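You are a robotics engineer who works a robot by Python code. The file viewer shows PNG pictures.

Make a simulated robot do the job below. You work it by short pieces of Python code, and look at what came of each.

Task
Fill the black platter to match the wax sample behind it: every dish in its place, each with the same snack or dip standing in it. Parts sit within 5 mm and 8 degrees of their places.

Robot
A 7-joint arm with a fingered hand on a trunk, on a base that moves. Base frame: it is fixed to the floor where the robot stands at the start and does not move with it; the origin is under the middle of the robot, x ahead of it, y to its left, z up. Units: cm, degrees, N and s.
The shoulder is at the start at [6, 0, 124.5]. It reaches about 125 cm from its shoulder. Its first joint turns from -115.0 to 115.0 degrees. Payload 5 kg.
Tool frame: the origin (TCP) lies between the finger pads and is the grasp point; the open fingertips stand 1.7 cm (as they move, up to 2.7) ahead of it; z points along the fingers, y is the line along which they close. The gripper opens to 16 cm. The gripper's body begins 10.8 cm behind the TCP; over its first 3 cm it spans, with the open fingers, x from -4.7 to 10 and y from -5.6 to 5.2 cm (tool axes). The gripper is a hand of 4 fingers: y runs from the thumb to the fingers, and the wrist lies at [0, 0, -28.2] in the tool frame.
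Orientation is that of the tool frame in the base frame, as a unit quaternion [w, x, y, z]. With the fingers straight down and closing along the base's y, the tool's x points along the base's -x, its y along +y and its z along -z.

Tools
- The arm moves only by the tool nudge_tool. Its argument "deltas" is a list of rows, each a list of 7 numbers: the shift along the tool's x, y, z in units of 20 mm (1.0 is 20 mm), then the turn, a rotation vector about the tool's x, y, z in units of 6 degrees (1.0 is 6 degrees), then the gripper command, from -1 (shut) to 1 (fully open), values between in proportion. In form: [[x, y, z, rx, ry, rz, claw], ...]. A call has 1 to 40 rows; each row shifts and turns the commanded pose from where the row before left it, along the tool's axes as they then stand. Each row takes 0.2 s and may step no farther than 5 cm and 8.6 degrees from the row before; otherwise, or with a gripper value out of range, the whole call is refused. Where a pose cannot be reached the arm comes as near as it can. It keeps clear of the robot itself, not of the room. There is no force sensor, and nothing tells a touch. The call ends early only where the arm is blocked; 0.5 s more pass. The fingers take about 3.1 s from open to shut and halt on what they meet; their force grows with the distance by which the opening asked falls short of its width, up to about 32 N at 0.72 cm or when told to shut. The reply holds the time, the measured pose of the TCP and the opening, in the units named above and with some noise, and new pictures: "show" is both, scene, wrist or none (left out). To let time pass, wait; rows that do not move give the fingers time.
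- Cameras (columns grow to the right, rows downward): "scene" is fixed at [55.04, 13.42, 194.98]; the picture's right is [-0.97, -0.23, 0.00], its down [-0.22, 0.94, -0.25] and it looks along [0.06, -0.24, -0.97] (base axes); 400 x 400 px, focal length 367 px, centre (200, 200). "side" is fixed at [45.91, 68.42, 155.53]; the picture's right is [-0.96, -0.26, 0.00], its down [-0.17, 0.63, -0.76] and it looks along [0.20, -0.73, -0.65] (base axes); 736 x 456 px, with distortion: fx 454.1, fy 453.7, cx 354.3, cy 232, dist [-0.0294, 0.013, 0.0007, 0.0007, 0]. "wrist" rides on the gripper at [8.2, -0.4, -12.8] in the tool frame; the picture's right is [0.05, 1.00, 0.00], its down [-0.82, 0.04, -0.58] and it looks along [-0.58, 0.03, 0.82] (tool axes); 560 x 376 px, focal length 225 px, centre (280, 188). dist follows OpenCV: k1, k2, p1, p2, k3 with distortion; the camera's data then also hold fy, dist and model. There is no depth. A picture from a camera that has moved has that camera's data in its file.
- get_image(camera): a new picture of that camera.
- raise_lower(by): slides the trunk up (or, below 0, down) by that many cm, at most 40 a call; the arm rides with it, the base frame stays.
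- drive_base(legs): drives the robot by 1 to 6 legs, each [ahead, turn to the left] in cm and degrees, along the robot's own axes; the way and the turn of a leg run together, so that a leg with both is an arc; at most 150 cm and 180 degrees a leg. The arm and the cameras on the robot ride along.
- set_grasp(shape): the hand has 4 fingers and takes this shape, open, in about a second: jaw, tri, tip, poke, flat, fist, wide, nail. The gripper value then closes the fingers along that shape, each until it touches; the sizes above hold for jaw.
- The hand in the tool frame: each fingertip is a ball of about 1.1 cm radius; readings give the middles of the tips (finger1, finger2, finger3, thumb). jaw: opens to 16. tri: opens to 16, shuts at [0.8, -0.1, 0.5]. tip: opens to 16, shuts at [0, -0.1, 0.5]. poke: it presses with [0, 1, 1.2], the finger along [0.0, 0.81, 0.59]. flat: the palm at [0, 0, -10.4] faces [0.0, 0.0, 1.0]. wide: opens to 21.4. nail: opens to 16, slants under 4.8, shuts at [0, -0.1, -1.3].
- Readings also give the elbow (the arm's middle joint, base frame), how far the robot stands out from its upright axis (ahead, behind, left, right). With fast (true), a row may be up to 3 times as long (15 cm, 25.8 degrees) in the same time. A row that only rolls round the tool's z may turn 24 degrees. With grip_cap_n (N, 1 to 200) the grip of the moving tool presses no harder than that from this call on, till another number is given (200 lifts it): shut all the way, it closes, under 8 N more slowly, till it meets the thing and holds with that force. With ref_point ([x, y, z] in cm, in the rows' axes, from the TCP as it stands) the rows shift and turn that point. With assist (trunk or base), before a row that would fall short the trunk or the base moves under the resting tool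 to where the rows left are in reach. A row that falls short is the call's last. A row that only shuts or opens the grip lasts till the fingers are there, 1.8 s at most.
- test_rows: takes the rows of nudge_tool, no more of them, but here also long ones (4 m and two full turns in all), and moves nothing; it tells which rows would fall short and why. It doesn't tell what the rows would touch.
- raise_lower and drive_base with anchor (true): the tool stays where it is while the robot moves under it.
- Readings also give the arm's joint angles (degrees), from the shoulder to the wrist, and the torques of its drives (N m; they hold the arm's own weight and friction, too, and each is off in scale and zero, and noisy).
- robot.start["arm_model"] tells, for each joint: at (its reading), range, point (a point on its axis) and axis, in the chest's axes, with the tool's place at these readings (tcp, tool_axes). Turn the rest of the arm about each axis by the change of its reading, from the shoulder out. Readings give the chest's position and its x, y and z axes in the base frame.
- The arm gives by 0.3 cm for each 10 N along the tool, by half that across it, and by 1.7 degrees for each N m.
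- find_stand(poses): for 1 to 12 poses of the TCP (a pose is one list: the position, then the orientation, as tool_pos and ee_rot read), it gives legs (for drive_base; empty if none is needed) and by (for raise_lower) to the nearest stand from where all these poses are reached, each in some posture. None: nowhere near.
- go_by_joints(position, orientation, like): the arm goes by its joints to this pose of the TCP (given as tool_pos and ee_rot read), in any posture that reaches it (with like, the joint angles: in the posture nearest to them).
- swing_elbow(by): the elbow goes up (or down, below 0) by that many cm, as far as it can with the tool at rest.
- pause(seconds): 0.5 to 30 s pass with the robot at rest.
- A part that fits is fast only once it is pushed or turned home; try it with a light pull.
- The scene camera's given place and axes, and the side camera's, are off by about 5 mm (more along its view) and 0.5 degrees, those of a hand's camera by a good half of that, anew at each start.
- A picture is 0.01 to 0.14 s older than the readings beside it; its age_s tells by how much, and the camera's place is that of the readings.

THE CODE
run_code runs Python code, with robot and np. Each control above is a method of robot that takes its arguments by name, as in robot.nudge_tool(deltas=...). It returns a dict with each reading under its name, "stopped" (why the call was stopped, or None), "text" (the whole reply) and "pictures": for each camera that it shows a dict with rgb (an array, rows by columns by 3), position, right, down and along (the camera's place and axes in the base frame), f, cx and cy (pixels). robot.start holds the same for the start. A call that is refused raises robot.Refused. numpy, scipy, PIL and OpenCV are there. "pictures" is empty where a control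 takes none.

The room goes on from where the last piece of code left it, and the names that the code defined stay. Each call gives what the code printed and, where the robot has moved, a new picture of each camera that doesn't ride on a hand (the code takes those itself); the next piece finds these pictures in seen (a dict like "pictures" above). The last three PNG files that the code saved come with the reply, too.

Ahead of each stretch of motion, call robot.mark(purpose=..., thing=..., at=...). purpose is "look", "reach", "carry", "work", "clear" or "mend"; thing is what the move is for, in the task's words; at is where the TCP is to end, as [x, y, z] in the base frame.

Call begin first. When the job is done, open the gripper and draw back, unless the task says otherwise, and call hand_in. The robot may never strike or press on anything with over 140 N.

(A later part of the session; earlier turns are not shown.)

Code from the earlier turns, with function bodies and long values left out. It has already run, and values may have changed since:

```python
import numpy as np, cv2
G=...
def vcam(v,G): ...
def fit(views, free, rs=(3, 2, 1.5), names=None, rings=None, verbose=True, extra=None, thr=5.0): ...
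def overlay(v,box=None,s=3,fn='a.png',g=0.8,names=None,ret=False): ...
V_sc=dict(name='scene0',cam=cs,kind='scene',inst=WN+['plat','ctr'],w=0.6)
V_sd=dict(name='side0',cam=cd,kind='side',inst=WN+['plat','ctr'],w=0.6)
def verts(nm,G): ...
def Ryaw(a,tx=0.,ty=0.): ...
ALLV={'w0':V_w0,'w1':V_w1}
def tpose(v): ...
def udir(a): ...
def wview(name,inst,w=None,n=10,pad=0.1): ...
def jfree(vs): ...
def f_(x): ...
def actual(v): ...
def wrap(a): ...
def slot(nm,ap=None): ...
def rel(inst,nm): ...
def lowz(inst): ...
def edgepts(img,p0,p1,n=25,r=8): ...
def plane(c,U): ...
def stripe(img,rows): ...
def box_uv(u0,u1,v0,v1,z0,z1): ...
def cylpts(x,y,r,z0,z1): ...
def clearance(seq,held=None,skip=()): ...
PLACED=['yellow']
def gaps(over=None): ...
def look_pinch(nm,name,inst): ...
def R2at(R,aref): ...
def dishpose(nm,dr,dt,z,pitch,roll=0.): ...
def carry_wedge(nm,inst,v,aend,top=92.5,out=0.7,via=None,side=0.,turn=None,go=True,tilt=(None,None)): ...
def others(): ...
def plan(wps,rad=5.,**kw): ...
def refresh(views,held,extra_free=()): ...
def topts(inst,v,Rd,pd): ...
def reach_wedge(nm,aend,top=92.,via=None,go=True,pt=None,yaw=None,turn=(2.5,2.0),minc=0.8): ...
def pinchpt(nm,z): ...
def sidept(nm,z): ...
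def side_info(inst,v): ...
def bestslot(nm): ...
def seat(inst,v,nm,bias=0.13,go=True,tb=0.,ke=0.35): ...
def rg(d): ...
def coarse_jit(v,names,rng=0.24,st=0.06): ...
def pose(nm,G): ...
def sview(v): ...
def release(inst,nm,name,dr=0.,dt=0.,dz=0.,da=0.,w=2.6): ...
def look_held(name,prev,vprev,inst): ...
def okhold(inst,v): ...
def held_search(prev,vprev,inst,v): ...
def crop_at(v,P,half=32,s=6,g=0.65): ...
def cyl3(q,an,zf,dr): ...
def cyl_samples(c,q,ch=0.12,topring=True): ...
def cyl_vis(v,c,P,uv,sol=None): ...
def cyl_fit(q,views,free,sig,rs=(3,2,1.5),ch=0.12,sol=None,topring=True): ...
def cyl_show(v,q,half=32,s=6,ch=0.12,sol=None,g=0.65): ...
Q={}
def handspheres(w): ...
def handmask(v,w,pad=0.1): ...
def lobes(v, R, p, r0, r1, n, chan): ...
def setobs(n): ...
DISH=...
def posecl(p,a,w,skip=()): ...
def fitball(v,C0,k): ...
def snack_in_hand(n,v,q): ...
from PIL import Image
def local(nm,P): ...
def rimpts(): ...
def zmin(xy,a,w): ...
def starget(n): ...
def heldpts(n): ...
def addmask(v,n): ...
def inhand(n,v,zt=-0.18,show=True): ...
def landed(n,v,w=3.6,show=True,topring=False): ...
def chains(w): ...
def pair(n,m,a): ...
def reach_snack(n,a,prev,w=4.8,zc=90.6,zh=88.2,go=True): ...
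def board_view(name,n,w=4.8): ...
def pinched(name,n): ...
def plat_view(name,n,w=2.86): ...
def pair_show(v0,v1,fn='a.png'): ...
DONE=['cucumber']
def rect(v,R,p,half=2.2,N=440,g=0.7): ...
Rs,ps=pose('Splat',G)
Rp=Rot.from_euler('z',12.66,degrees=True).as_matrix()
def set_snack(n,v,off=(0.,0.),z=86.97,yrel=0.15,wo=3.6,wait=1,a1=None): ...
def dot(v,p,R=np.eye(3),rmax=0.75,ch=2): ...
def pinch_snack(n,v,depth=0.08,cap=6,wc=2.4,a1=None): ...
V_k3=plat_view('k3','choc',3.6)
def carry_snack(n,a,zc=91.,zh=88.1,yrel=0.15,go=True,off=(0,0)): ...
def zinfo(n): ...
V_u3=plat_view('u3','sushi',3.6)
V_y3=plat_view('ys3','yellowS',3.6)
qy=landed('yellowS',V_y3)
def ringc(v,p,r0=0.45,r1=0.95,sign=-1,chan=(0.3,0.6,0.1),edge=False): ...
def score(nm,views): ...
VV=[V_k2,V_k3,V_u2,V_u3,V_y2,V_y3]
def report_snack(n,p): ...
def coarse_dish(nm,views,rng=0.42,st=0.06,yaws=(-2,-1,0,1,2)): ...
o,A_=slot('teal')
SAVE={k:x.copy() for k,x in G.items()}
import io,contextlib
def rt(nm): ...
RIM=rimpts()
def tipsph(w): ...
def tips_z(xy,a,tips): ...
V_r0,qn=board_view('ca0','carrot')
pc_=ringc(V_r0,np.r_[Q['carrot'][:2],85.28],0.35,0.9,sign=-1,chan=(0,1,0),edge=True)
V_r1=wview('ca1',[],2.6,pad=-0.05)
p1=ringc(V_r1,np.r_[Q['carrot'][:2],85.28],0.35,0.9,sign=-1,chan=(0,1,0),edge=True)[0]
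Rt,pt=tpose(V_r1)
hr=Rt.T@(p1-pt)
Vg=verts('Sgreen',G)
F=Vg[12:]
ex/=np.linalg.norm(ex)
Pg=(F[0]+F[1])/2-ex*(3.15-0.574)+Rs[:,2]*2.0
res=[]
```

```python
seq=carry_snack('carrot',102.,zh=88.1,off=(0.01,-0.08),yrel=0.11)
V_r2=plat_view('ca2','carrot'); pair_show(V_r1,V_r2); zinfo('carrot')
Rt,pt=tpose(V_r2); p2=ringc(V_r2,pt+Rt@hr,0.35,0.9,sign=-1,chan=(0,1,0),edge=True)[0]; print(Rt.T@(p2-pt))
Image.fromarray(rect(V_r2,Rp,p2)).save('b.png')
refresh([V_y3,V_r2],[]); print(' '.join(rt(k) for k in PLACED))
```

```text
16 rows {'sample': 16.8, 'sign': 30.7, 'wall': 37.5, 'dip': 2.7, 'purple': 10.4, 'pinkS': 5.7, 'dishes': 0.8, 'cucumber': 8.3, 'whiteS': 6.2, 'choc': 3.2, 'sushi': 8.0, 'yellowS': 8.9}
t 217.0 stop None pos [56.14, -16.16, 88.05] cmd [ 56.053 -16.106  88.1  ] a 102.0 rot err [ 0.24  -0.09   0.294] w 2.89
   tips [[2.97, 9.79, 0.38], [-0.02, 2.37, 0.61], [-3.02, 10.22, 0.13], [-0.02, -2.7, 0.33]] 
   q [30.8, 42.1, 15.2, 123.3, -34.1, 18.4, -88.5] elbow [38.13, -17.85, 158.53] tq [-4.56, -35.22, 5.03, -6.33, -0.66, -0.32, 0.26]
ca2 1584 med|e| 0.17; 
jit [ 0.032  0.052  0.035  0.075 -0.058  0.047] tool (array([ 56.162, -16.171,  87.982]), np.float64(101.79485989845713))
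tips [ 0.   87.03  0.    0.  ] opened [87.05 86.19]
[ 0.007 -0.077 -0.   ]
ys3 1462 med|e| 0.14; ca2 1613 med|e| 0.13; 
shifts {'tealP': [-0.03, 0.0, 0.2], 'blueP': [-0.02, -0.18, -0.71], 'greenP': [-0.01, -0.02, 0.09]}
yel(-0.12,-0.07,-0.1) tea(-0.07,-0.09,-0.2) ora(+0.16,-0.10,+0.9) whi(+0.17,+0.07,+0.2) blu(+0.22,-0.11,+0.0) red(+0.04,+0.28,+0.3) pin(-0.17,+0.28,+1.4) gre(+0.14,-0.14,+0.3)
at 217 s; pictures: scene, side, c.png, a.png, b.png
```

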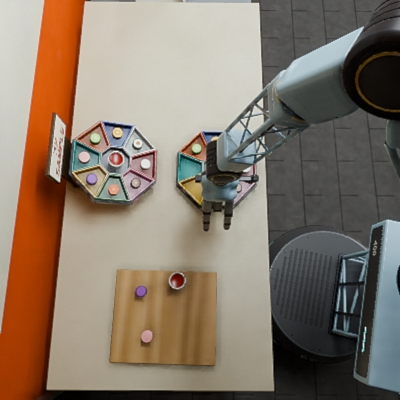

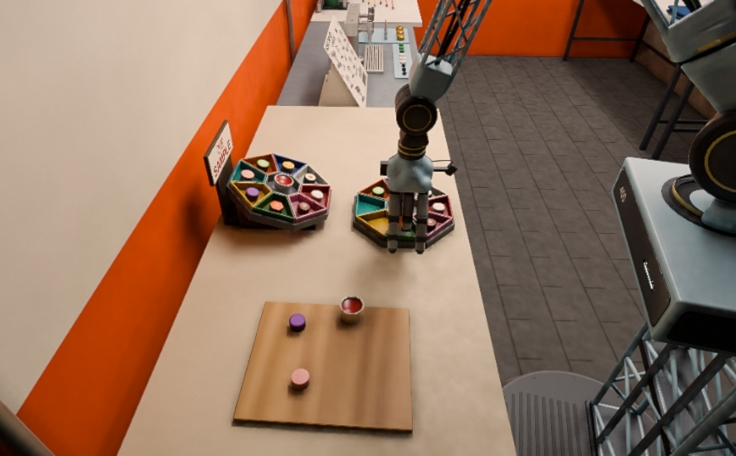

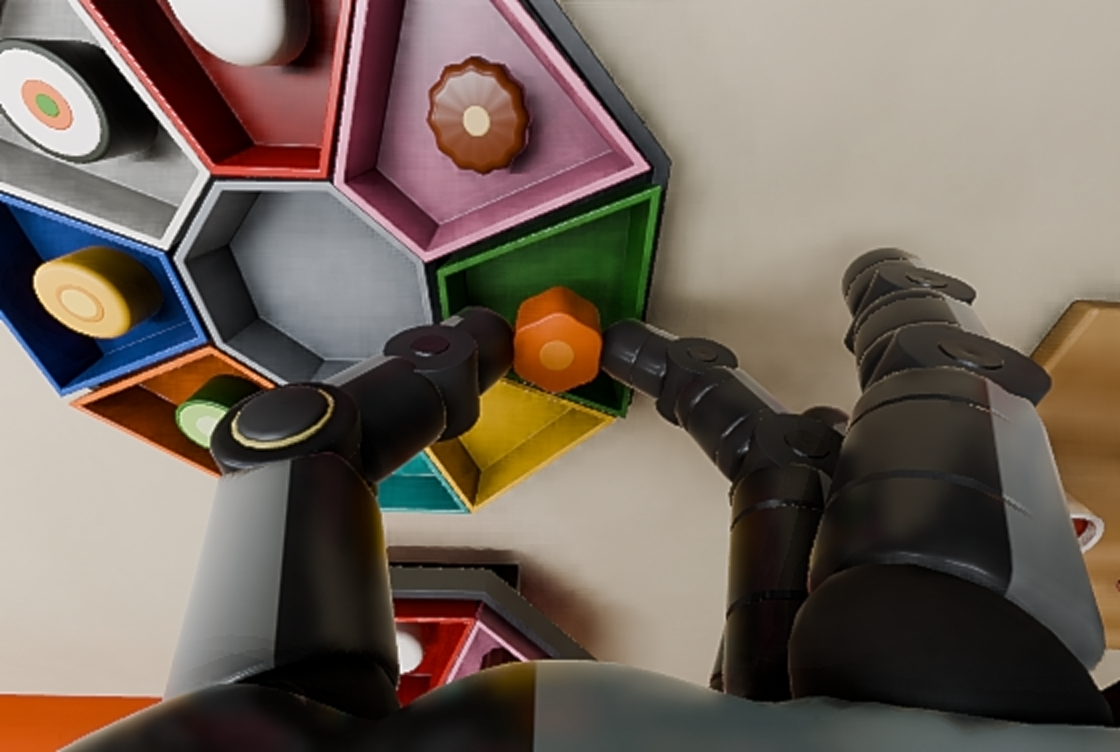

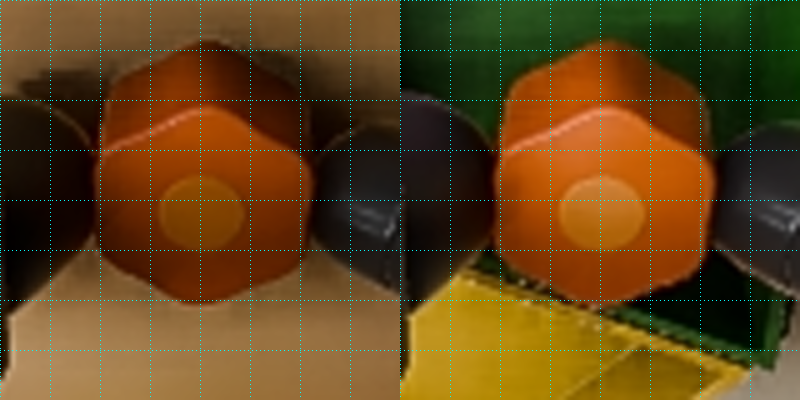

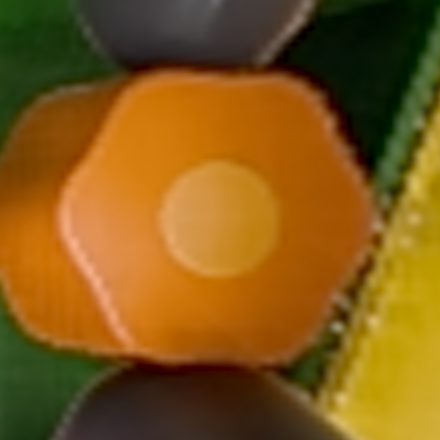

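```python
RIM=rimpts()
set_snack('carrot',V_r2,off=(0.01,-0.08),z=87.12,yrel=0.10,wo=3.5,a1=102.8)
V_r3=plat_view('ca3','carrot',3.5); refresh([V_r3],[]); print(' '.join(rt(k) for k in PLACED))
p3=ringc(V_r3,np.r_[starget('carrot')[:2],85.33],0.35,0.9,sign=-1,chan=(0,1,0),edge=True)[0]; report_snack('carrot',p3)
Image.fromarray(rect(V_r3,Rp,p3)).save('b.png')
for v in (V_r2,V_r3):
    report_snack('yellowS',ringc(v,[60.2,-33.95,85.40])[0]); report_snack('sushi',ringc(v,[53.15,-32.65,85.38],0.4,0.95,sign=1,chan=(0,0,1),edge=True)[0]); report_snack('choc',dot(v,[50.34,-20.25,85.32]))
overlay(V_r2,box=(0,0,260,260),s=4,fn='a.png')
```

```text
target [ 56.054 -16.125  87.12 ] err [ 0.117 -0.078 -0.13 ]
t 218.9 stop None pos [55.95, -16.01, 86.97] cmd [ 56.008 -16.094  87.172] a 102.8 rot err [ 0.139 -0.215  0.056] w 3.37
   tips [[2.92, 10.07, 0.27], [-0.07, 2.74, 0.6], [-3.06, 10.24, 0.27], [-0.03, -3.02, 0.38]] 
   q [30.2, 43.0, 14.4, 123.4, -35.0, 17.3, -88.5] elbow [38.23, -17.6, 158.01] tq [-2.51, -33.24, 6.92, -6.43, -0.56, -0.16, 0.34]
ca3 1665 med|e| 0.16; 
jit [-0.042  0.058 -0.006  0.005  0.07  -0.036] tool (array([ 55.994, -16.092,  87.015]), np.float64(102.77465439538678))
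ca3 1649 med|e| 0.12; 
shifts {'tealP': [-0.03, -0.02, 0.13], 'orangeP': [0.02, 0.02, 0.16], 'blueP': [0.03, -0.01, 0.13], 'greenP': [-0.02, 0.03, 0.04]}
yel(-0.12,-0.05,+0.0) tea(-0.11,-0.11,-0.1) ora(+0.16,-0.08,+1.1) whi(+0.17,+0.08,+0.2) blu(+0.24,-0.09,+0.1) red(+0.03,+0.30,+0.4) pin(-0.16,+0.29,+1.5) gre(+0.18,-0.13,+0.3)
carrot    [ 55.98 -16.31] platter dr,dt [0.1  0.02] |0.10|  dish dr,dt [-0.12  0.17] |0.21|
yellowS   [ 60.18 -33.84] platter dr,dt [-0.08  0.23] |0.25|  dish dr,dt [-0.37  0.33] |0.50|
sushi     [ 53.16 -32.6 ] platter dr,dt [-0.15 -0.12] |0.19|  dish dr,dt [-0.37 -0.19] |0.42|
choc      [ 49.95 -20.44] platter dr,dt [0.34 0.29] |0.45|  dish dr,dt [0.45 0.07] |0.46|
yellowS   [ 60.2  -33.82] platter dr,dt [-0.09  0.25] |0.27|  dish dr,dt [-0.38  0.35] |0.52|
sushi     [ 53.17 -32.6 ] platter dr,dt [-0.16 -0.11] |0.20|  dish dr,dt [-0.38 -0.19] |0.42|
choc      [ 49.96 -20.46] platter dr,dt [0.32 0.31] |0.44|  dish dr,dt [0.43 0.08] |0.44|
at 219 s; pictures: scene, side, c.png, b.png, a.png
```

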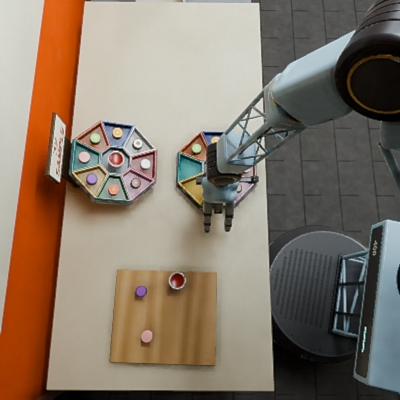

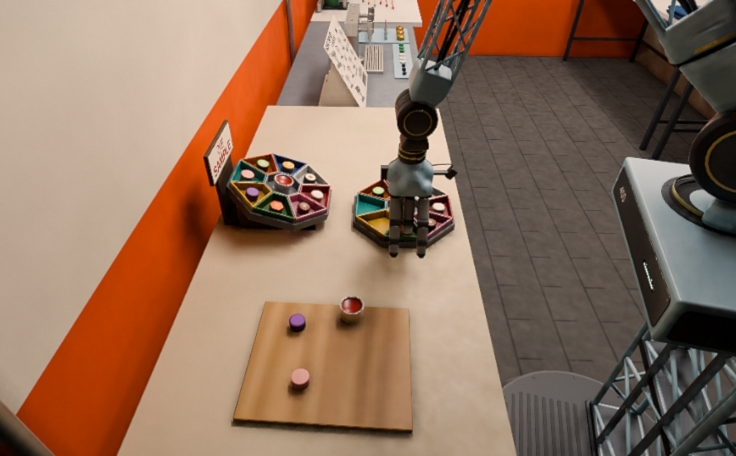

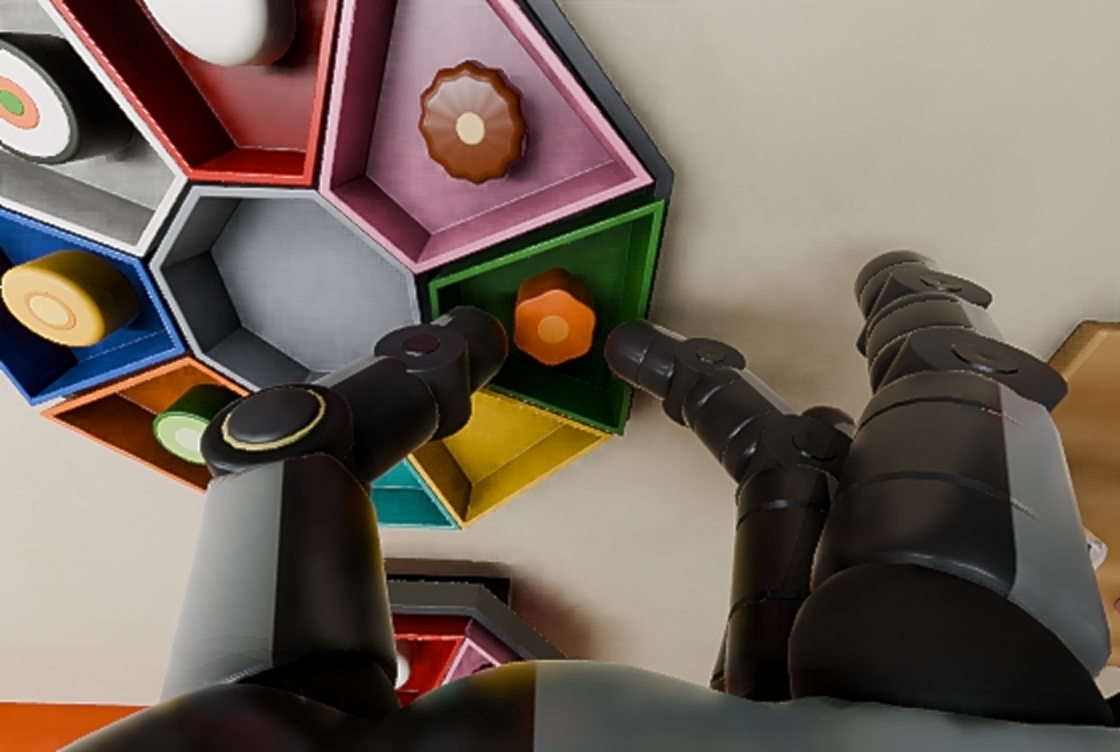

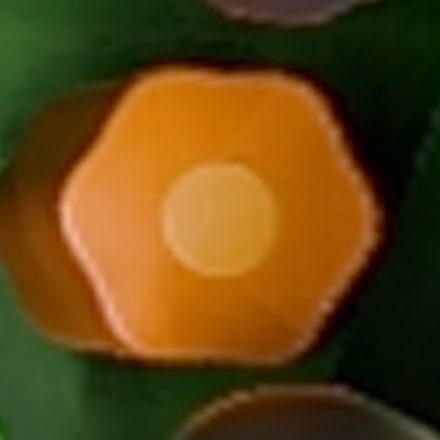

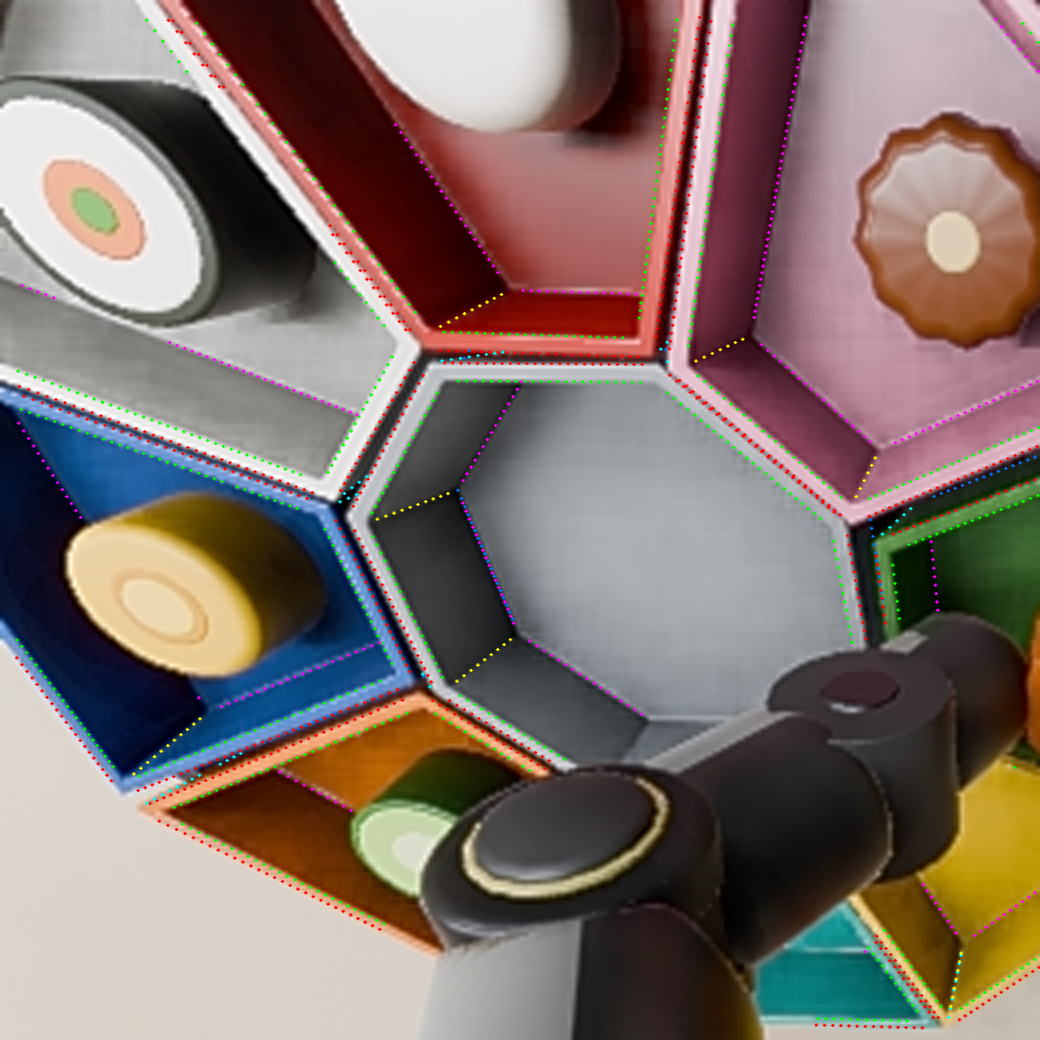

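```python
Q['carrot']=np.array([p3[0],p3[1],83.3,1.6,2,0,0]); setobs('carrot'); DONE.append('carrot'); RIM=rimpts()
print([(a,float(min(pair('purple',m,a) for m in ['pinkS','dip']).round(1))) for a in range(70,125,5)])
seq=reach_snack('purple',93.,'carrot')
V_p0,qn=board_view('pu0','purple')
```

```text
[(70, 2.7), (75, 1.8), (80, 1.1), (85, 0.1), (90, -0.8), (95, -1.2), (100, -1.2), (105, -0.8), (110, 0.1), (115, 0.2), (120, -0.6)]
13 rows {'sample': 13.4, 'sign': 19.1, 'wall': 22.8, 'dip': 2.2, 'purple': 1.2, 'pinkS': 1.4, 'cucumber': 8.0, 'whiteS': 6.0, 'choc': 3.1, 'sushi': 7.9, 'yellowS': 8.7, 'carrot': 0.5}
every row is in reach
fingertips at the last pose, as now be
t 222.2 stop None pos [71.29, 16.87, 88.13] cmd [71.286 16.776 88.2  ] a 93.0 rot err [0.229 0.006 0.365] w 4.75
   tips [[2.99, 12.55, -1.48], [-0.02, 3.37, 0.59], [-2.97, 12.4, -1.42], [0.0, -3.71, 0.42]] 
   q [-2.8, 50.4, 15.7, 100.6, -23.3, 32.4, -59.8] elbow [46.79, 3.38, 153.18] tq [-2.72, -40.75, 7.26, -10.8, -0.73, -0.07, 0.26]
purple was [71.289 16.706] now [71.253 16.66 ] tool (array([71.373, 16.849, 88.097]), np.float64(92.97304171791113))
at 222 s; pictures: scene, side, a.png, c.png
```

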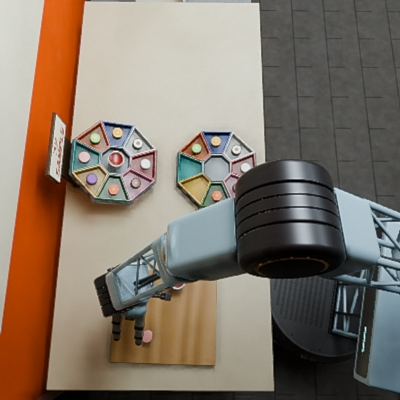

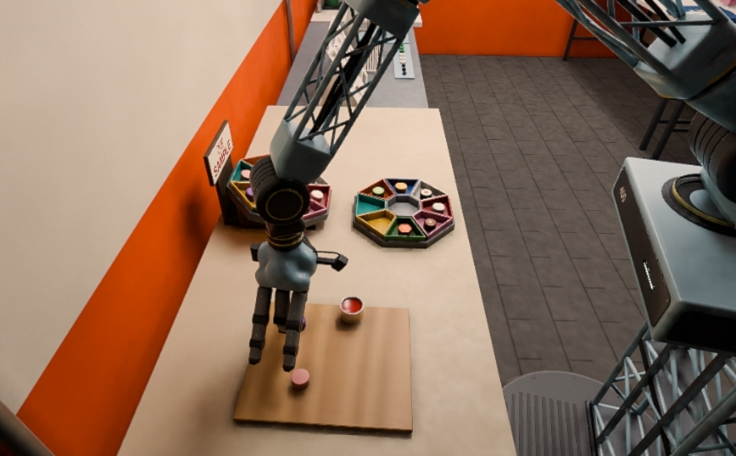

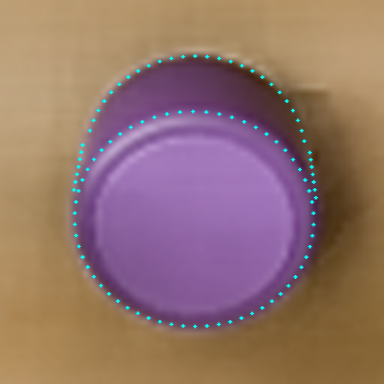

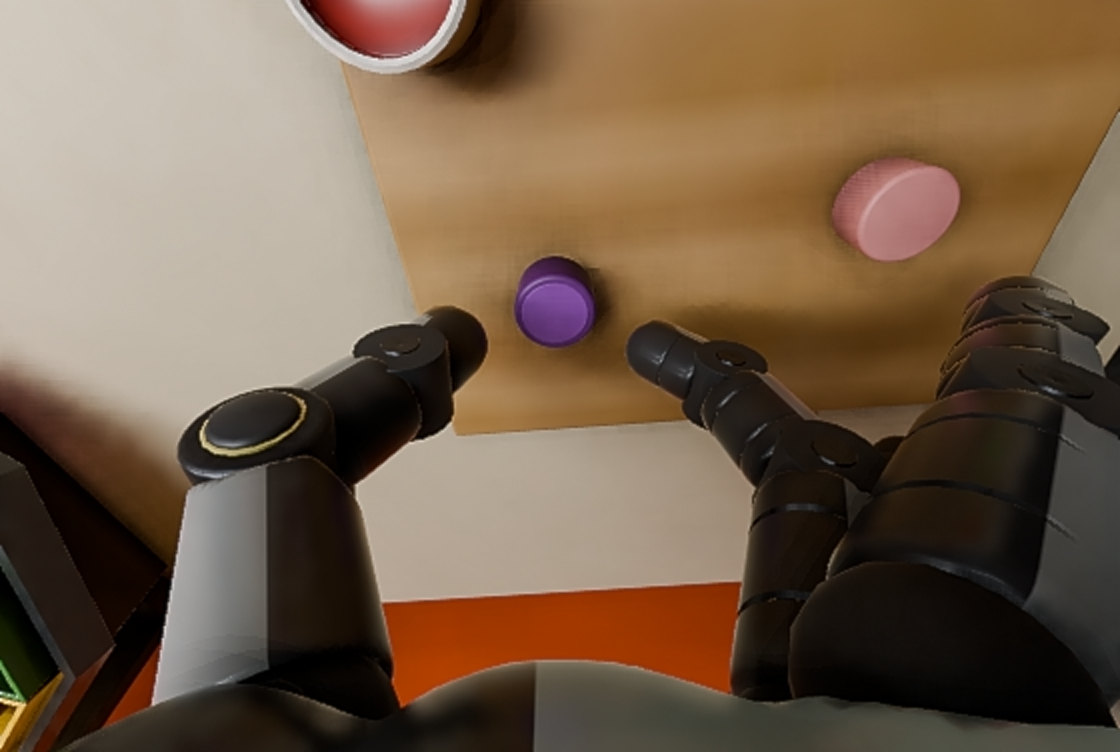

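```python
Q['purple']=qn; Q['purple'][:2]=(qn[:2]*2+np.array([71.289,16.706]))/3
pinch_snack('purple',V_p0,depth=0.05,a1=73.)
V_p1,hp=pinched('pu1','purple')
```

```text
target [71.261 16.746 85.21 ] err now [ 0.087  0.073 -0.103]
t 225.6 stop None pos [71.42, 16.75, 85.07] cmd [71.222 16.713 85.282] a 73.0 rot err [-0.017 -0.113 -0.091] w 3.0
   tips [[3.02, 10.57, -0.06], [0.01, 2.3, 0.59], [-3.0, 10.6, -0.01], [0.04, -2.72, 0.36]] 
   q [-6.6, 52.4, 10.4, 100.1, -17.5, 28.9, -44.7] elbow [47.78, 5.68, 151.65] tq [-3.5, -42.29, 7.02, -11.57, -0.53, -0.09, 0.34]
purple [71.272 16.715] tool (array([71.377, 16.784, 85.069]), np.float64(73.21439656924834)) in hand (array([ 0.08 , -0.097, -0.191]), array([-0.199, -0.002]))
at 226 s; pictures: scene, side, a.png, c.png
```

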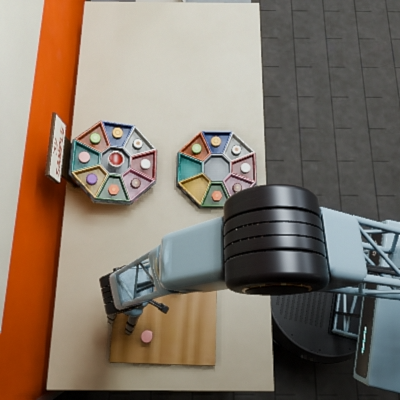

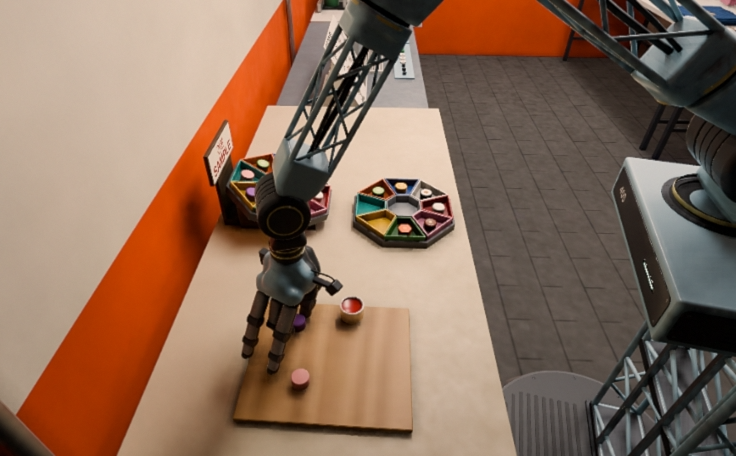

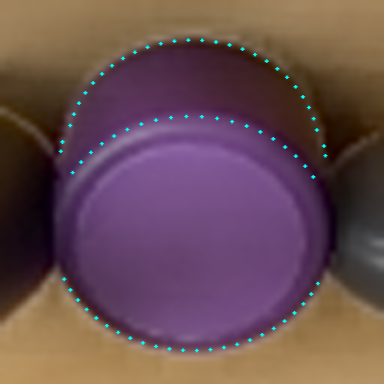

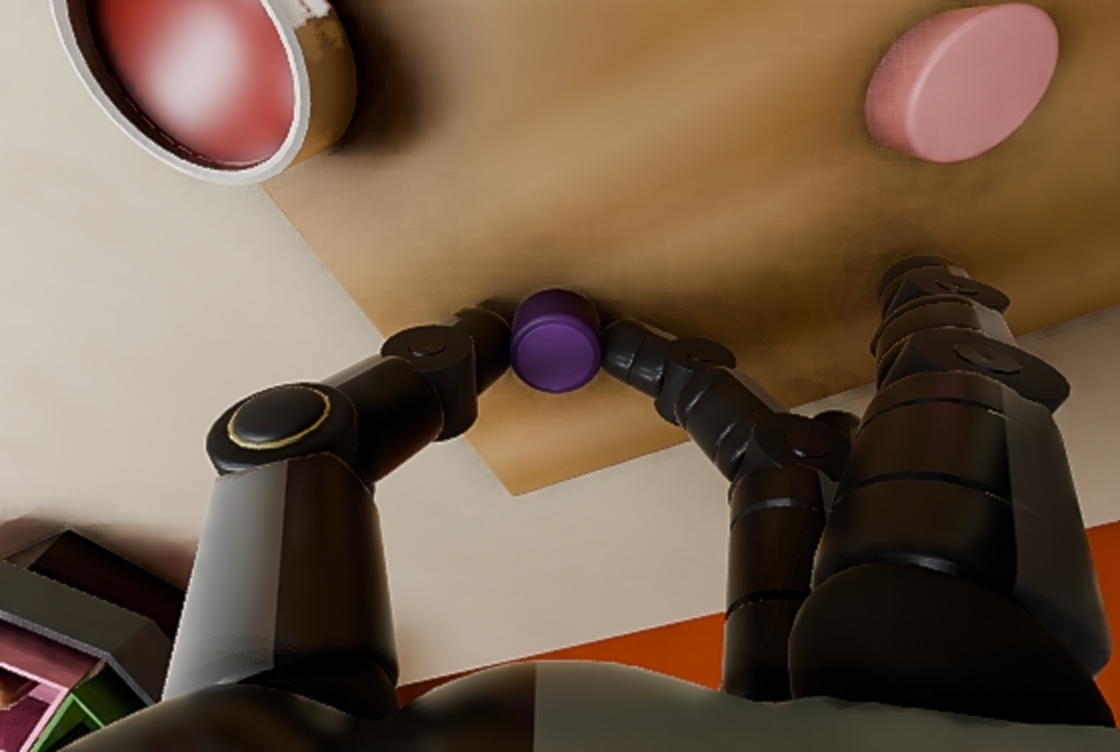

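```python
def starget(n):
    if n=='dip': return np.r_[(G['plat'][:2]+G['ctrP'][:2])/2,0]
    k=DISH[n]; o,A=slot(k,8.97); d=G[k+'P']; o2=np.r_[d[:2],0]-3.17*udir(d[2]); return (o+o2)/2
seq=carry_snack('purple',93.,zh=88.1,off=(0.05,-0.09),yrel=0.10)
V_p2=plat_view('pu2','purple'); pair_show(V_p1,V_p2); refresh([V_r3,V_p2],[]); print(' '.join(rt(k) for k in PLACED)); RIM=rimpts(); zinfo('purple')
```

```text
14 rows {'sample': 9.6, 'sign': 18.3, 'wall': 20.6, 'dip': 2.7, 'pinkS': 1.9, 'dishes': 0.8, 'cucumber': 5.2, 'whiteS': 10.9, 'choc': 9.3, 'sushi': 10.1, 'yellowS': 7.4, 'carrot': 3.7}
t 228.9 stop None pos [62.92, -17.53, 88.02] cmd [ 62.834 -17.464  88.1  ] a 93.0 rot err [ 0.232 -0.109 -0.093] w 3.0
   tips [[2.97, 9.51, 0.45], [0.01, 2.3, 0.59], [-3.0, 9.58, 0.4], [0.04, -2.72, 0.36]] 
   q [29.6, 45.4, 15.6, 113.4, -27.9, 24.6, -85.9] elbow [40.04, -18.05, 156.39] tq [-4.33, -37.28, 5.8, -7.85, -0.47, -0.29, 0.29]
pu2 1595 med|e| 0.15; 
jit [ 0.084  0.048 -0.046  0.01  -0.071  0.069] tool (array([ 62.907, -17.452,  88.043]), np.float64(93.16810094691971))
ca3 1651 med|e| 0.13; pu2 1569 med|e| 0.12; 
shifts {'orangeP': [-0.03, -0.03, -0.13]}
yel(-0.14,-0.05,-0.1) tea(-0.11,-0.10,-0.3) ora(+0.16,-0.12,+1.0) whi(+0.18,+0.09,+0.3) blu(+0.24,-0.11,+0.2) red(+0.05,+0.30,+0.4) pin(-0.16,+0.30,+1.4) gre(+0.16,-0.13,+0.3)
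tips [ 0.   86.72  0.   86.61] opened [86.94 86.89]
at 229 s; pictures: scene, side, c.png, a.png
```

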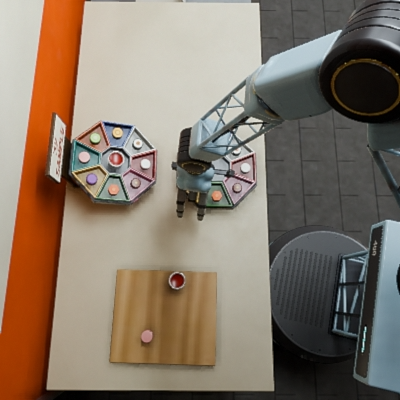

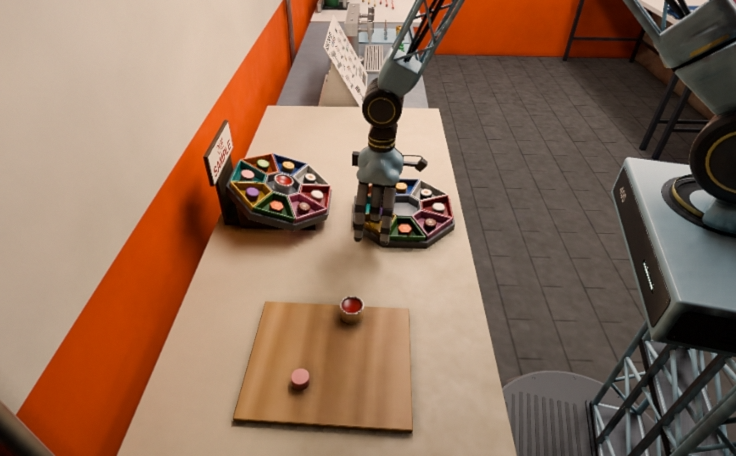

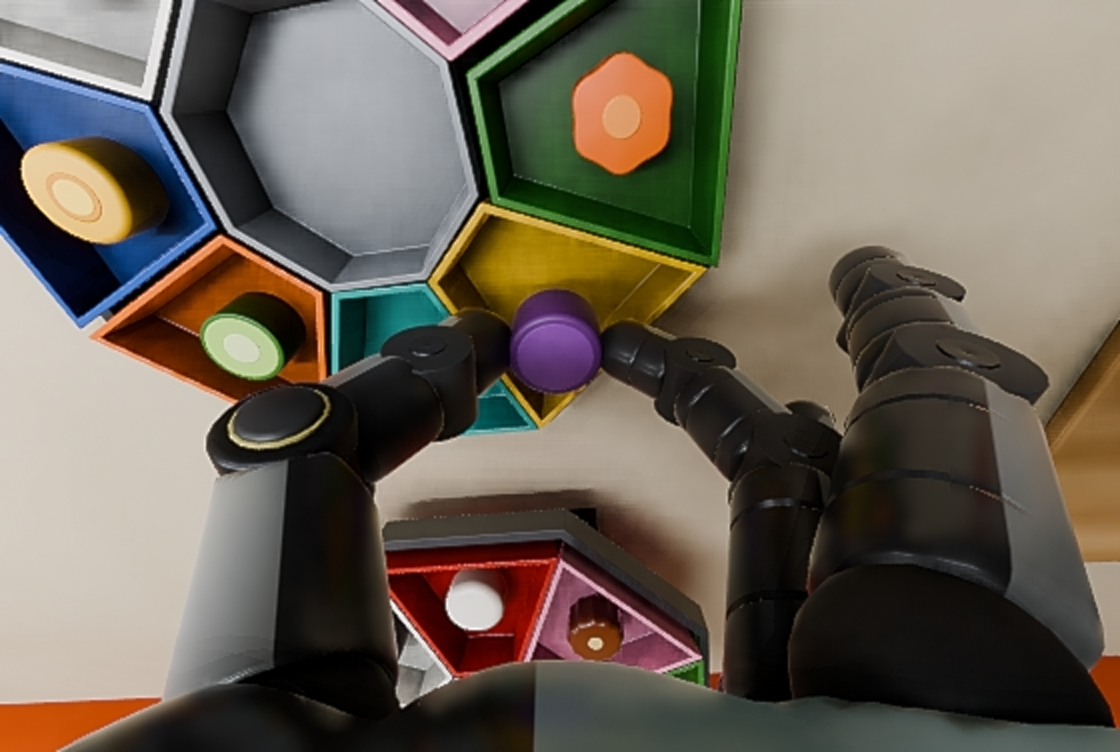

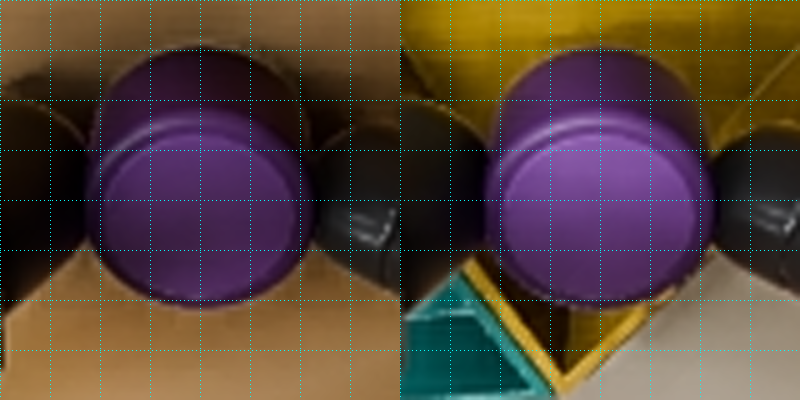

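```python
set_snack('purple',V_p2,off=(0.04,-0.09),z=87.12,yrel=0.08,wo=3.6)
V_p3=plat_view('pu3','purple',3.6); refresh([V_p3],[]); print(' '.join(rt(k) for k in PLACED))
qp=landed('purple',V_p3); report_snack('purple',qp)
for v in (V_p2,V_p3):
    report_snack('yellowS',ringc(v,[60.2,-33.9,85.35])[0]); report_snack('carrot',ringc(v,np.r_[Q['carrot'][:2],85.33],0.35,0.9,sign=-1,chan=(0,1,0),edge=True)[0])
    report_snack('cucumber',ringc(v,np.r_[Q['cucumber'][:2],85.36],0.4,1.0,sign=-1,chan=(0,0,1),edge=True)[0])
```

```text
target [ 62.82  -17.491  87.12 ] err [ 0.07  -0.008 -0.06 ]
t 230.5 stop None pos [62.92, -17.5, 87.09] cmd [ 62.792 -17.488  87.144] a 93.0 rot err [ 0.232 -0.109 -0.093] w 3.4
   tips [[2.97, 9.51, 0.45], [-0.03, 2.59, 0.64], [-3.0, 9.58, 0.4], [0.04, -3.01, 0.47]] 
   q [29.2, 46.3, 15.0, 113.2, -28.3, 23.8, -85.6] elbow [40.59, -17.99, 155.89] tq [-2.25, -36.87, 7.07, -8.42, -0.46, -0.07, 0.26]
pu3 1608 med|e| 0.16; 
jit [ 0.007 -0.036 -0.025 -0.057 -0.012  0.03 ] tool (array([ 62.861, -17.496,  87.095]), np.float64(93.16340595393186))
pu3 1538 med|e| 0.13; 
shifts {'yellowP': [0.05, -0.08, -0.05], 'tealP': [0.04, -0.01, 0.32]}
yel(-0.18,-0.14,-0.1) tea(-0.07,-0.12,+0.0) ora(+0.16,-0.11,+0.9) whi(+0.16,+0.09,+0.4) blu(+0.23,-0.09,+0.3) red(+0.05,+0.30,+0.4) pin(-0.16,+0.28,+1.5) gre(+0.18,-0.14,+0.3)
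purple landed [ 62.909 -17.78 ] vs target [ 0.096 -0.078] in tool axes rel. TCP [-0.017 -0.294]
   radial 8.89 tangential -0.19
purple    [ 62.91 -17.78] platter dr,dt [-0.11 -0.19] |0.22|  dish dr,dt [ 0.01 -0.06] |0.06|
yellowS   [ 60.22 -33.9 ] platter dr,dt [-0.01  0.26] |0.26|  dish dr,dt [-0.29  0.37] |0.48|
carrot    [ 55.98 -16.33] platter dr,dt [0.09 0.03] |0.09|  dish dr,dt [-0.14  0.18] |0.23|
cucumber  [ 65.68 -30.16] platter dr,dt [ 0.15 -0.09] |0.18|  dish dr,dt [-0.06  0.07] |0.09|
yellowS   [ 60.23 -33.88] platter dr,dt [-0.03  0.28] |0.28|  dish dr,dt [-0.31  0.39] |0.50|
carrot    [ 55.99 -16.31] platter dr,dt [0.1  0.01] |0.10|  dish dr,dt [-0.13  0.17] |0.21|
cucumber  [ 65.7  -30.15] platter dr,dt [ 0.16 -0.08] |0.18|  dish dr,dt [-0.04  0.09] |0.10|
at 231 s; pictures: scene, side, c.png, a.png
```

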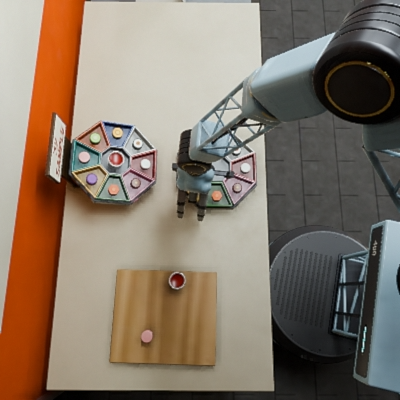

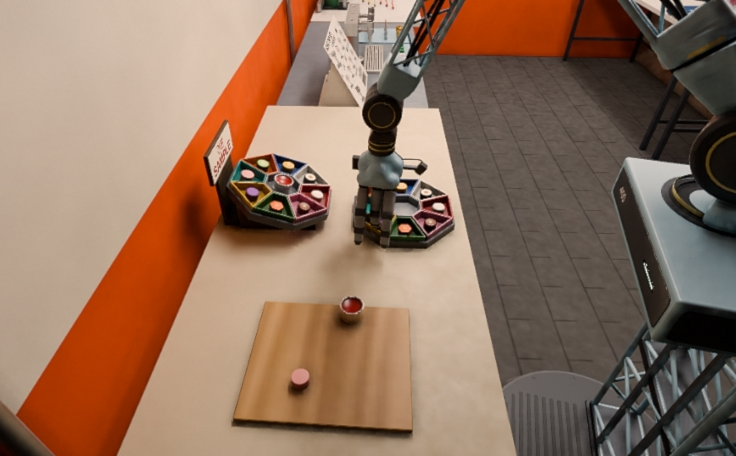

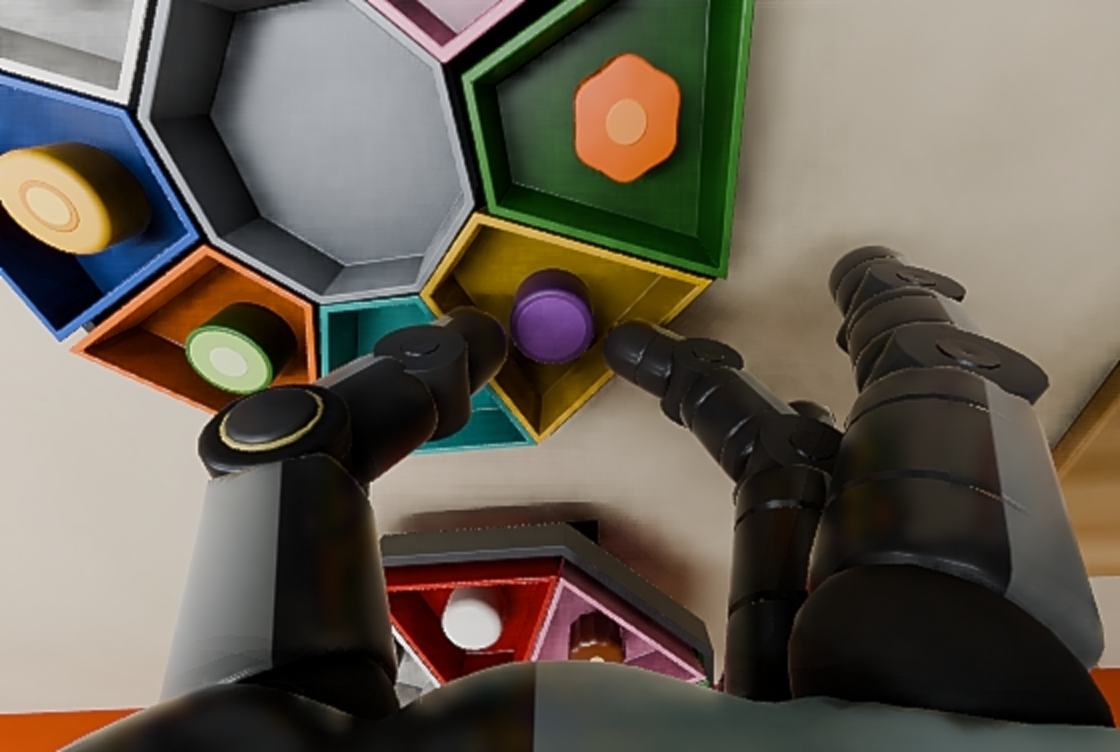

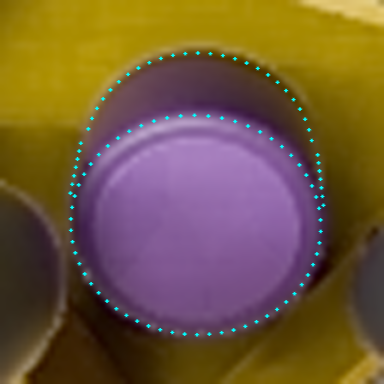

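```python
Q['purple']=qp; setobs('purple'); DONE.append('purple'); RIM=rimpts()
print([(a,float(pair('pinkS','dip',a).round(1))) for a in range(80,125,10)])
seq=reach_snack('pinkS',100.,'purple')
V_n0,qn=board_view('pk0','pinkS')
```

```text
Traceback (most recent call last):
  File "code123", line 2, in <module>
    print([(a,float(pair('pinkS','dip',a).round(1))) for a in range(80,125,10)])
                    ^^^^^^^^^^^^^^^^^^^^^^^^^^^
AttributeError: 'int' object has no attribute 'round'
at 231 s; pictures: none, as the robot has not moved
```

```python
print([(a,round(float(pair('pinkS','dip',a)),1)) for a in range(80,125,10)])
seq=reach_snack('pinkS',100.,'purple')
V_n0,qn=board_view('pk0','pinkS')
```

```text
[(80, 8.1), (90, 8.3), (100, 8.8), (110, 9.0), (120, 9.0)]
15 rows {'sample': 10.2, 'sign': 22.0, 'wall': 25.0, 'dip': 2.1, 'pinkS': 1.2, 'cucumber': 4.7, 'whiteS': 10.8, 'choc': 9.1, 'sushi': 10.0, 'yellowS': 7.2, 'carrot': 4.1, 'purple': 0.5}
every row is in reach
fingertips at the last pose, as now be
t 233.9 stop None pos [66.46, 28.23, 87.98] cmd [66.4   28.276 88.2  ] a 100.0 rot err [-0.01   0.114  0.358] w 4.85
   tips [[2.92, 12.51, -1.44], [-0.04, 3.4, 0.6], [-3.03, 12.4, -1.47], [0.02, -3.74, 0.38]] 
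   q [-13.4, 49.8, 15.4, 102.1, -22.9, 31.2, -56.5] elbow [45.6, 10.51, 153.52] tq [-1.61, -41.98, 7.37, -10.92, -0.48, -0.29, 0.11]
pinkS was [66.412 28.207] now [66.409 28.236] tool (array([66.443, 28.125, 87.887]), np.float64(99.92504096450625))
at 234 s; pictures: scene, side, a.png, c.png
```

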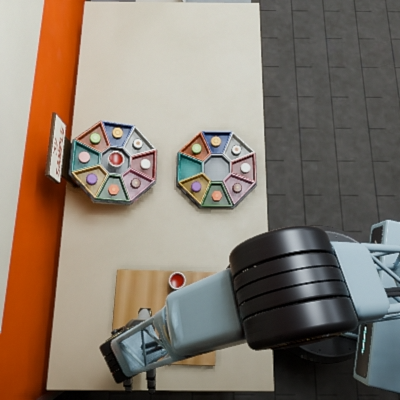

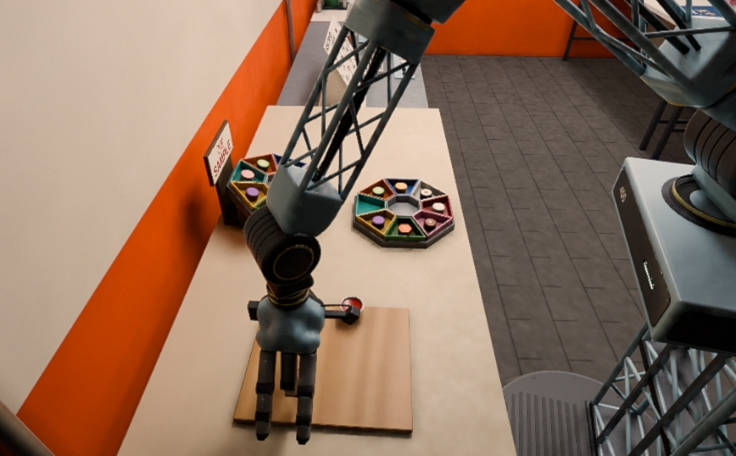

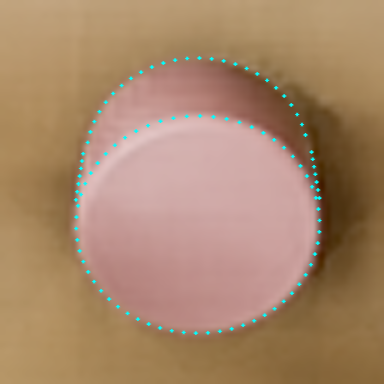

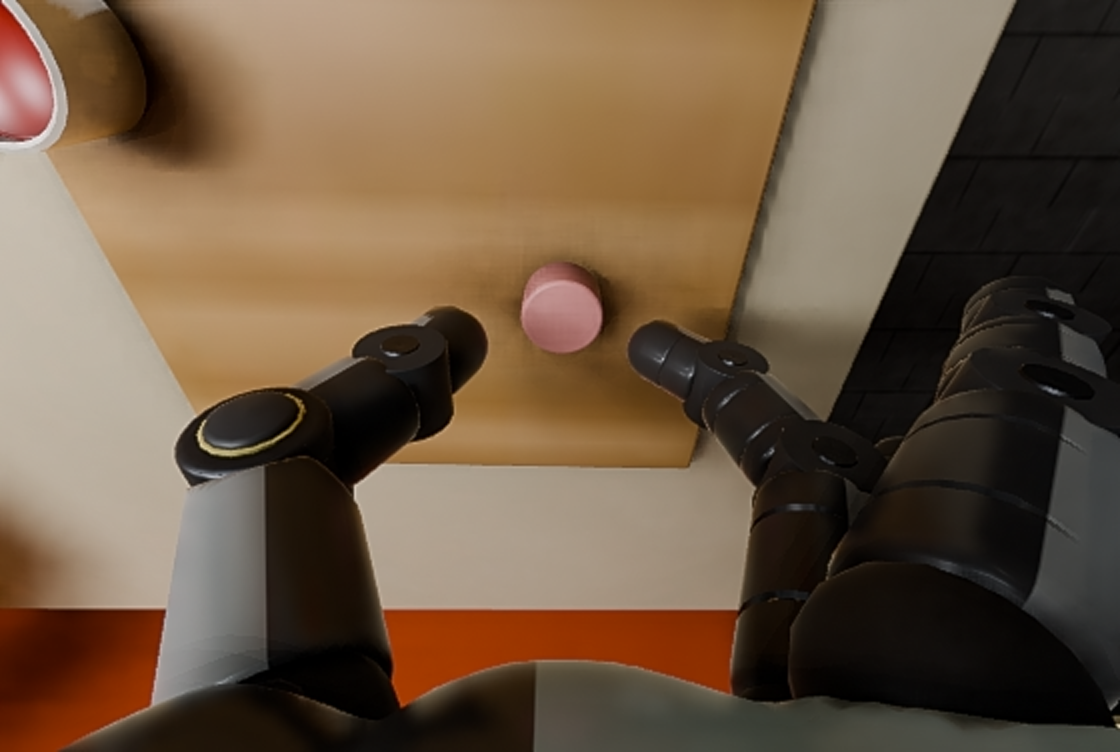

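```python
Q['pinkS']=qn
pinch_snack('pinkS',V_n0,depth=0.05)
V_n1,hn=pinched('pk1','pinkS')
```

```text
target [66.397 28.305 85.21 ] err now [ 0.043 -0.151 -0.313]
t 236.8 stop None pos [66.34, 28.24, 85.41] cmd [66.377 28.373 85.429] a 100.0 rot err [-0.124  0.104  0.244] w 3.03
   tips [[3.07, 11.05, -0.4], [0.02, 2.36, 0.62], [-2.98, 10.84, -0.23], [0.04, -2.74, 0.37]] 
   q [-14.2, 52.3, 14.4, 101.5, -23.6, 29.2, -55.8] elbow [46.46, 11.46, 151.87] tq [-2.65, -41.78, 7.98, -10.79, -0.55, -0.17, 0.23]
pinkS [66.462 28.153] tool (array([66.361, 28.226, 85.265]), np.float64(99.83579438943443)) in hand (array([-0.087, -0.09 ,  0.005]), array([0.075, 0.118]))
at 237 s; pictures: scene, side, a.png, c.png
```

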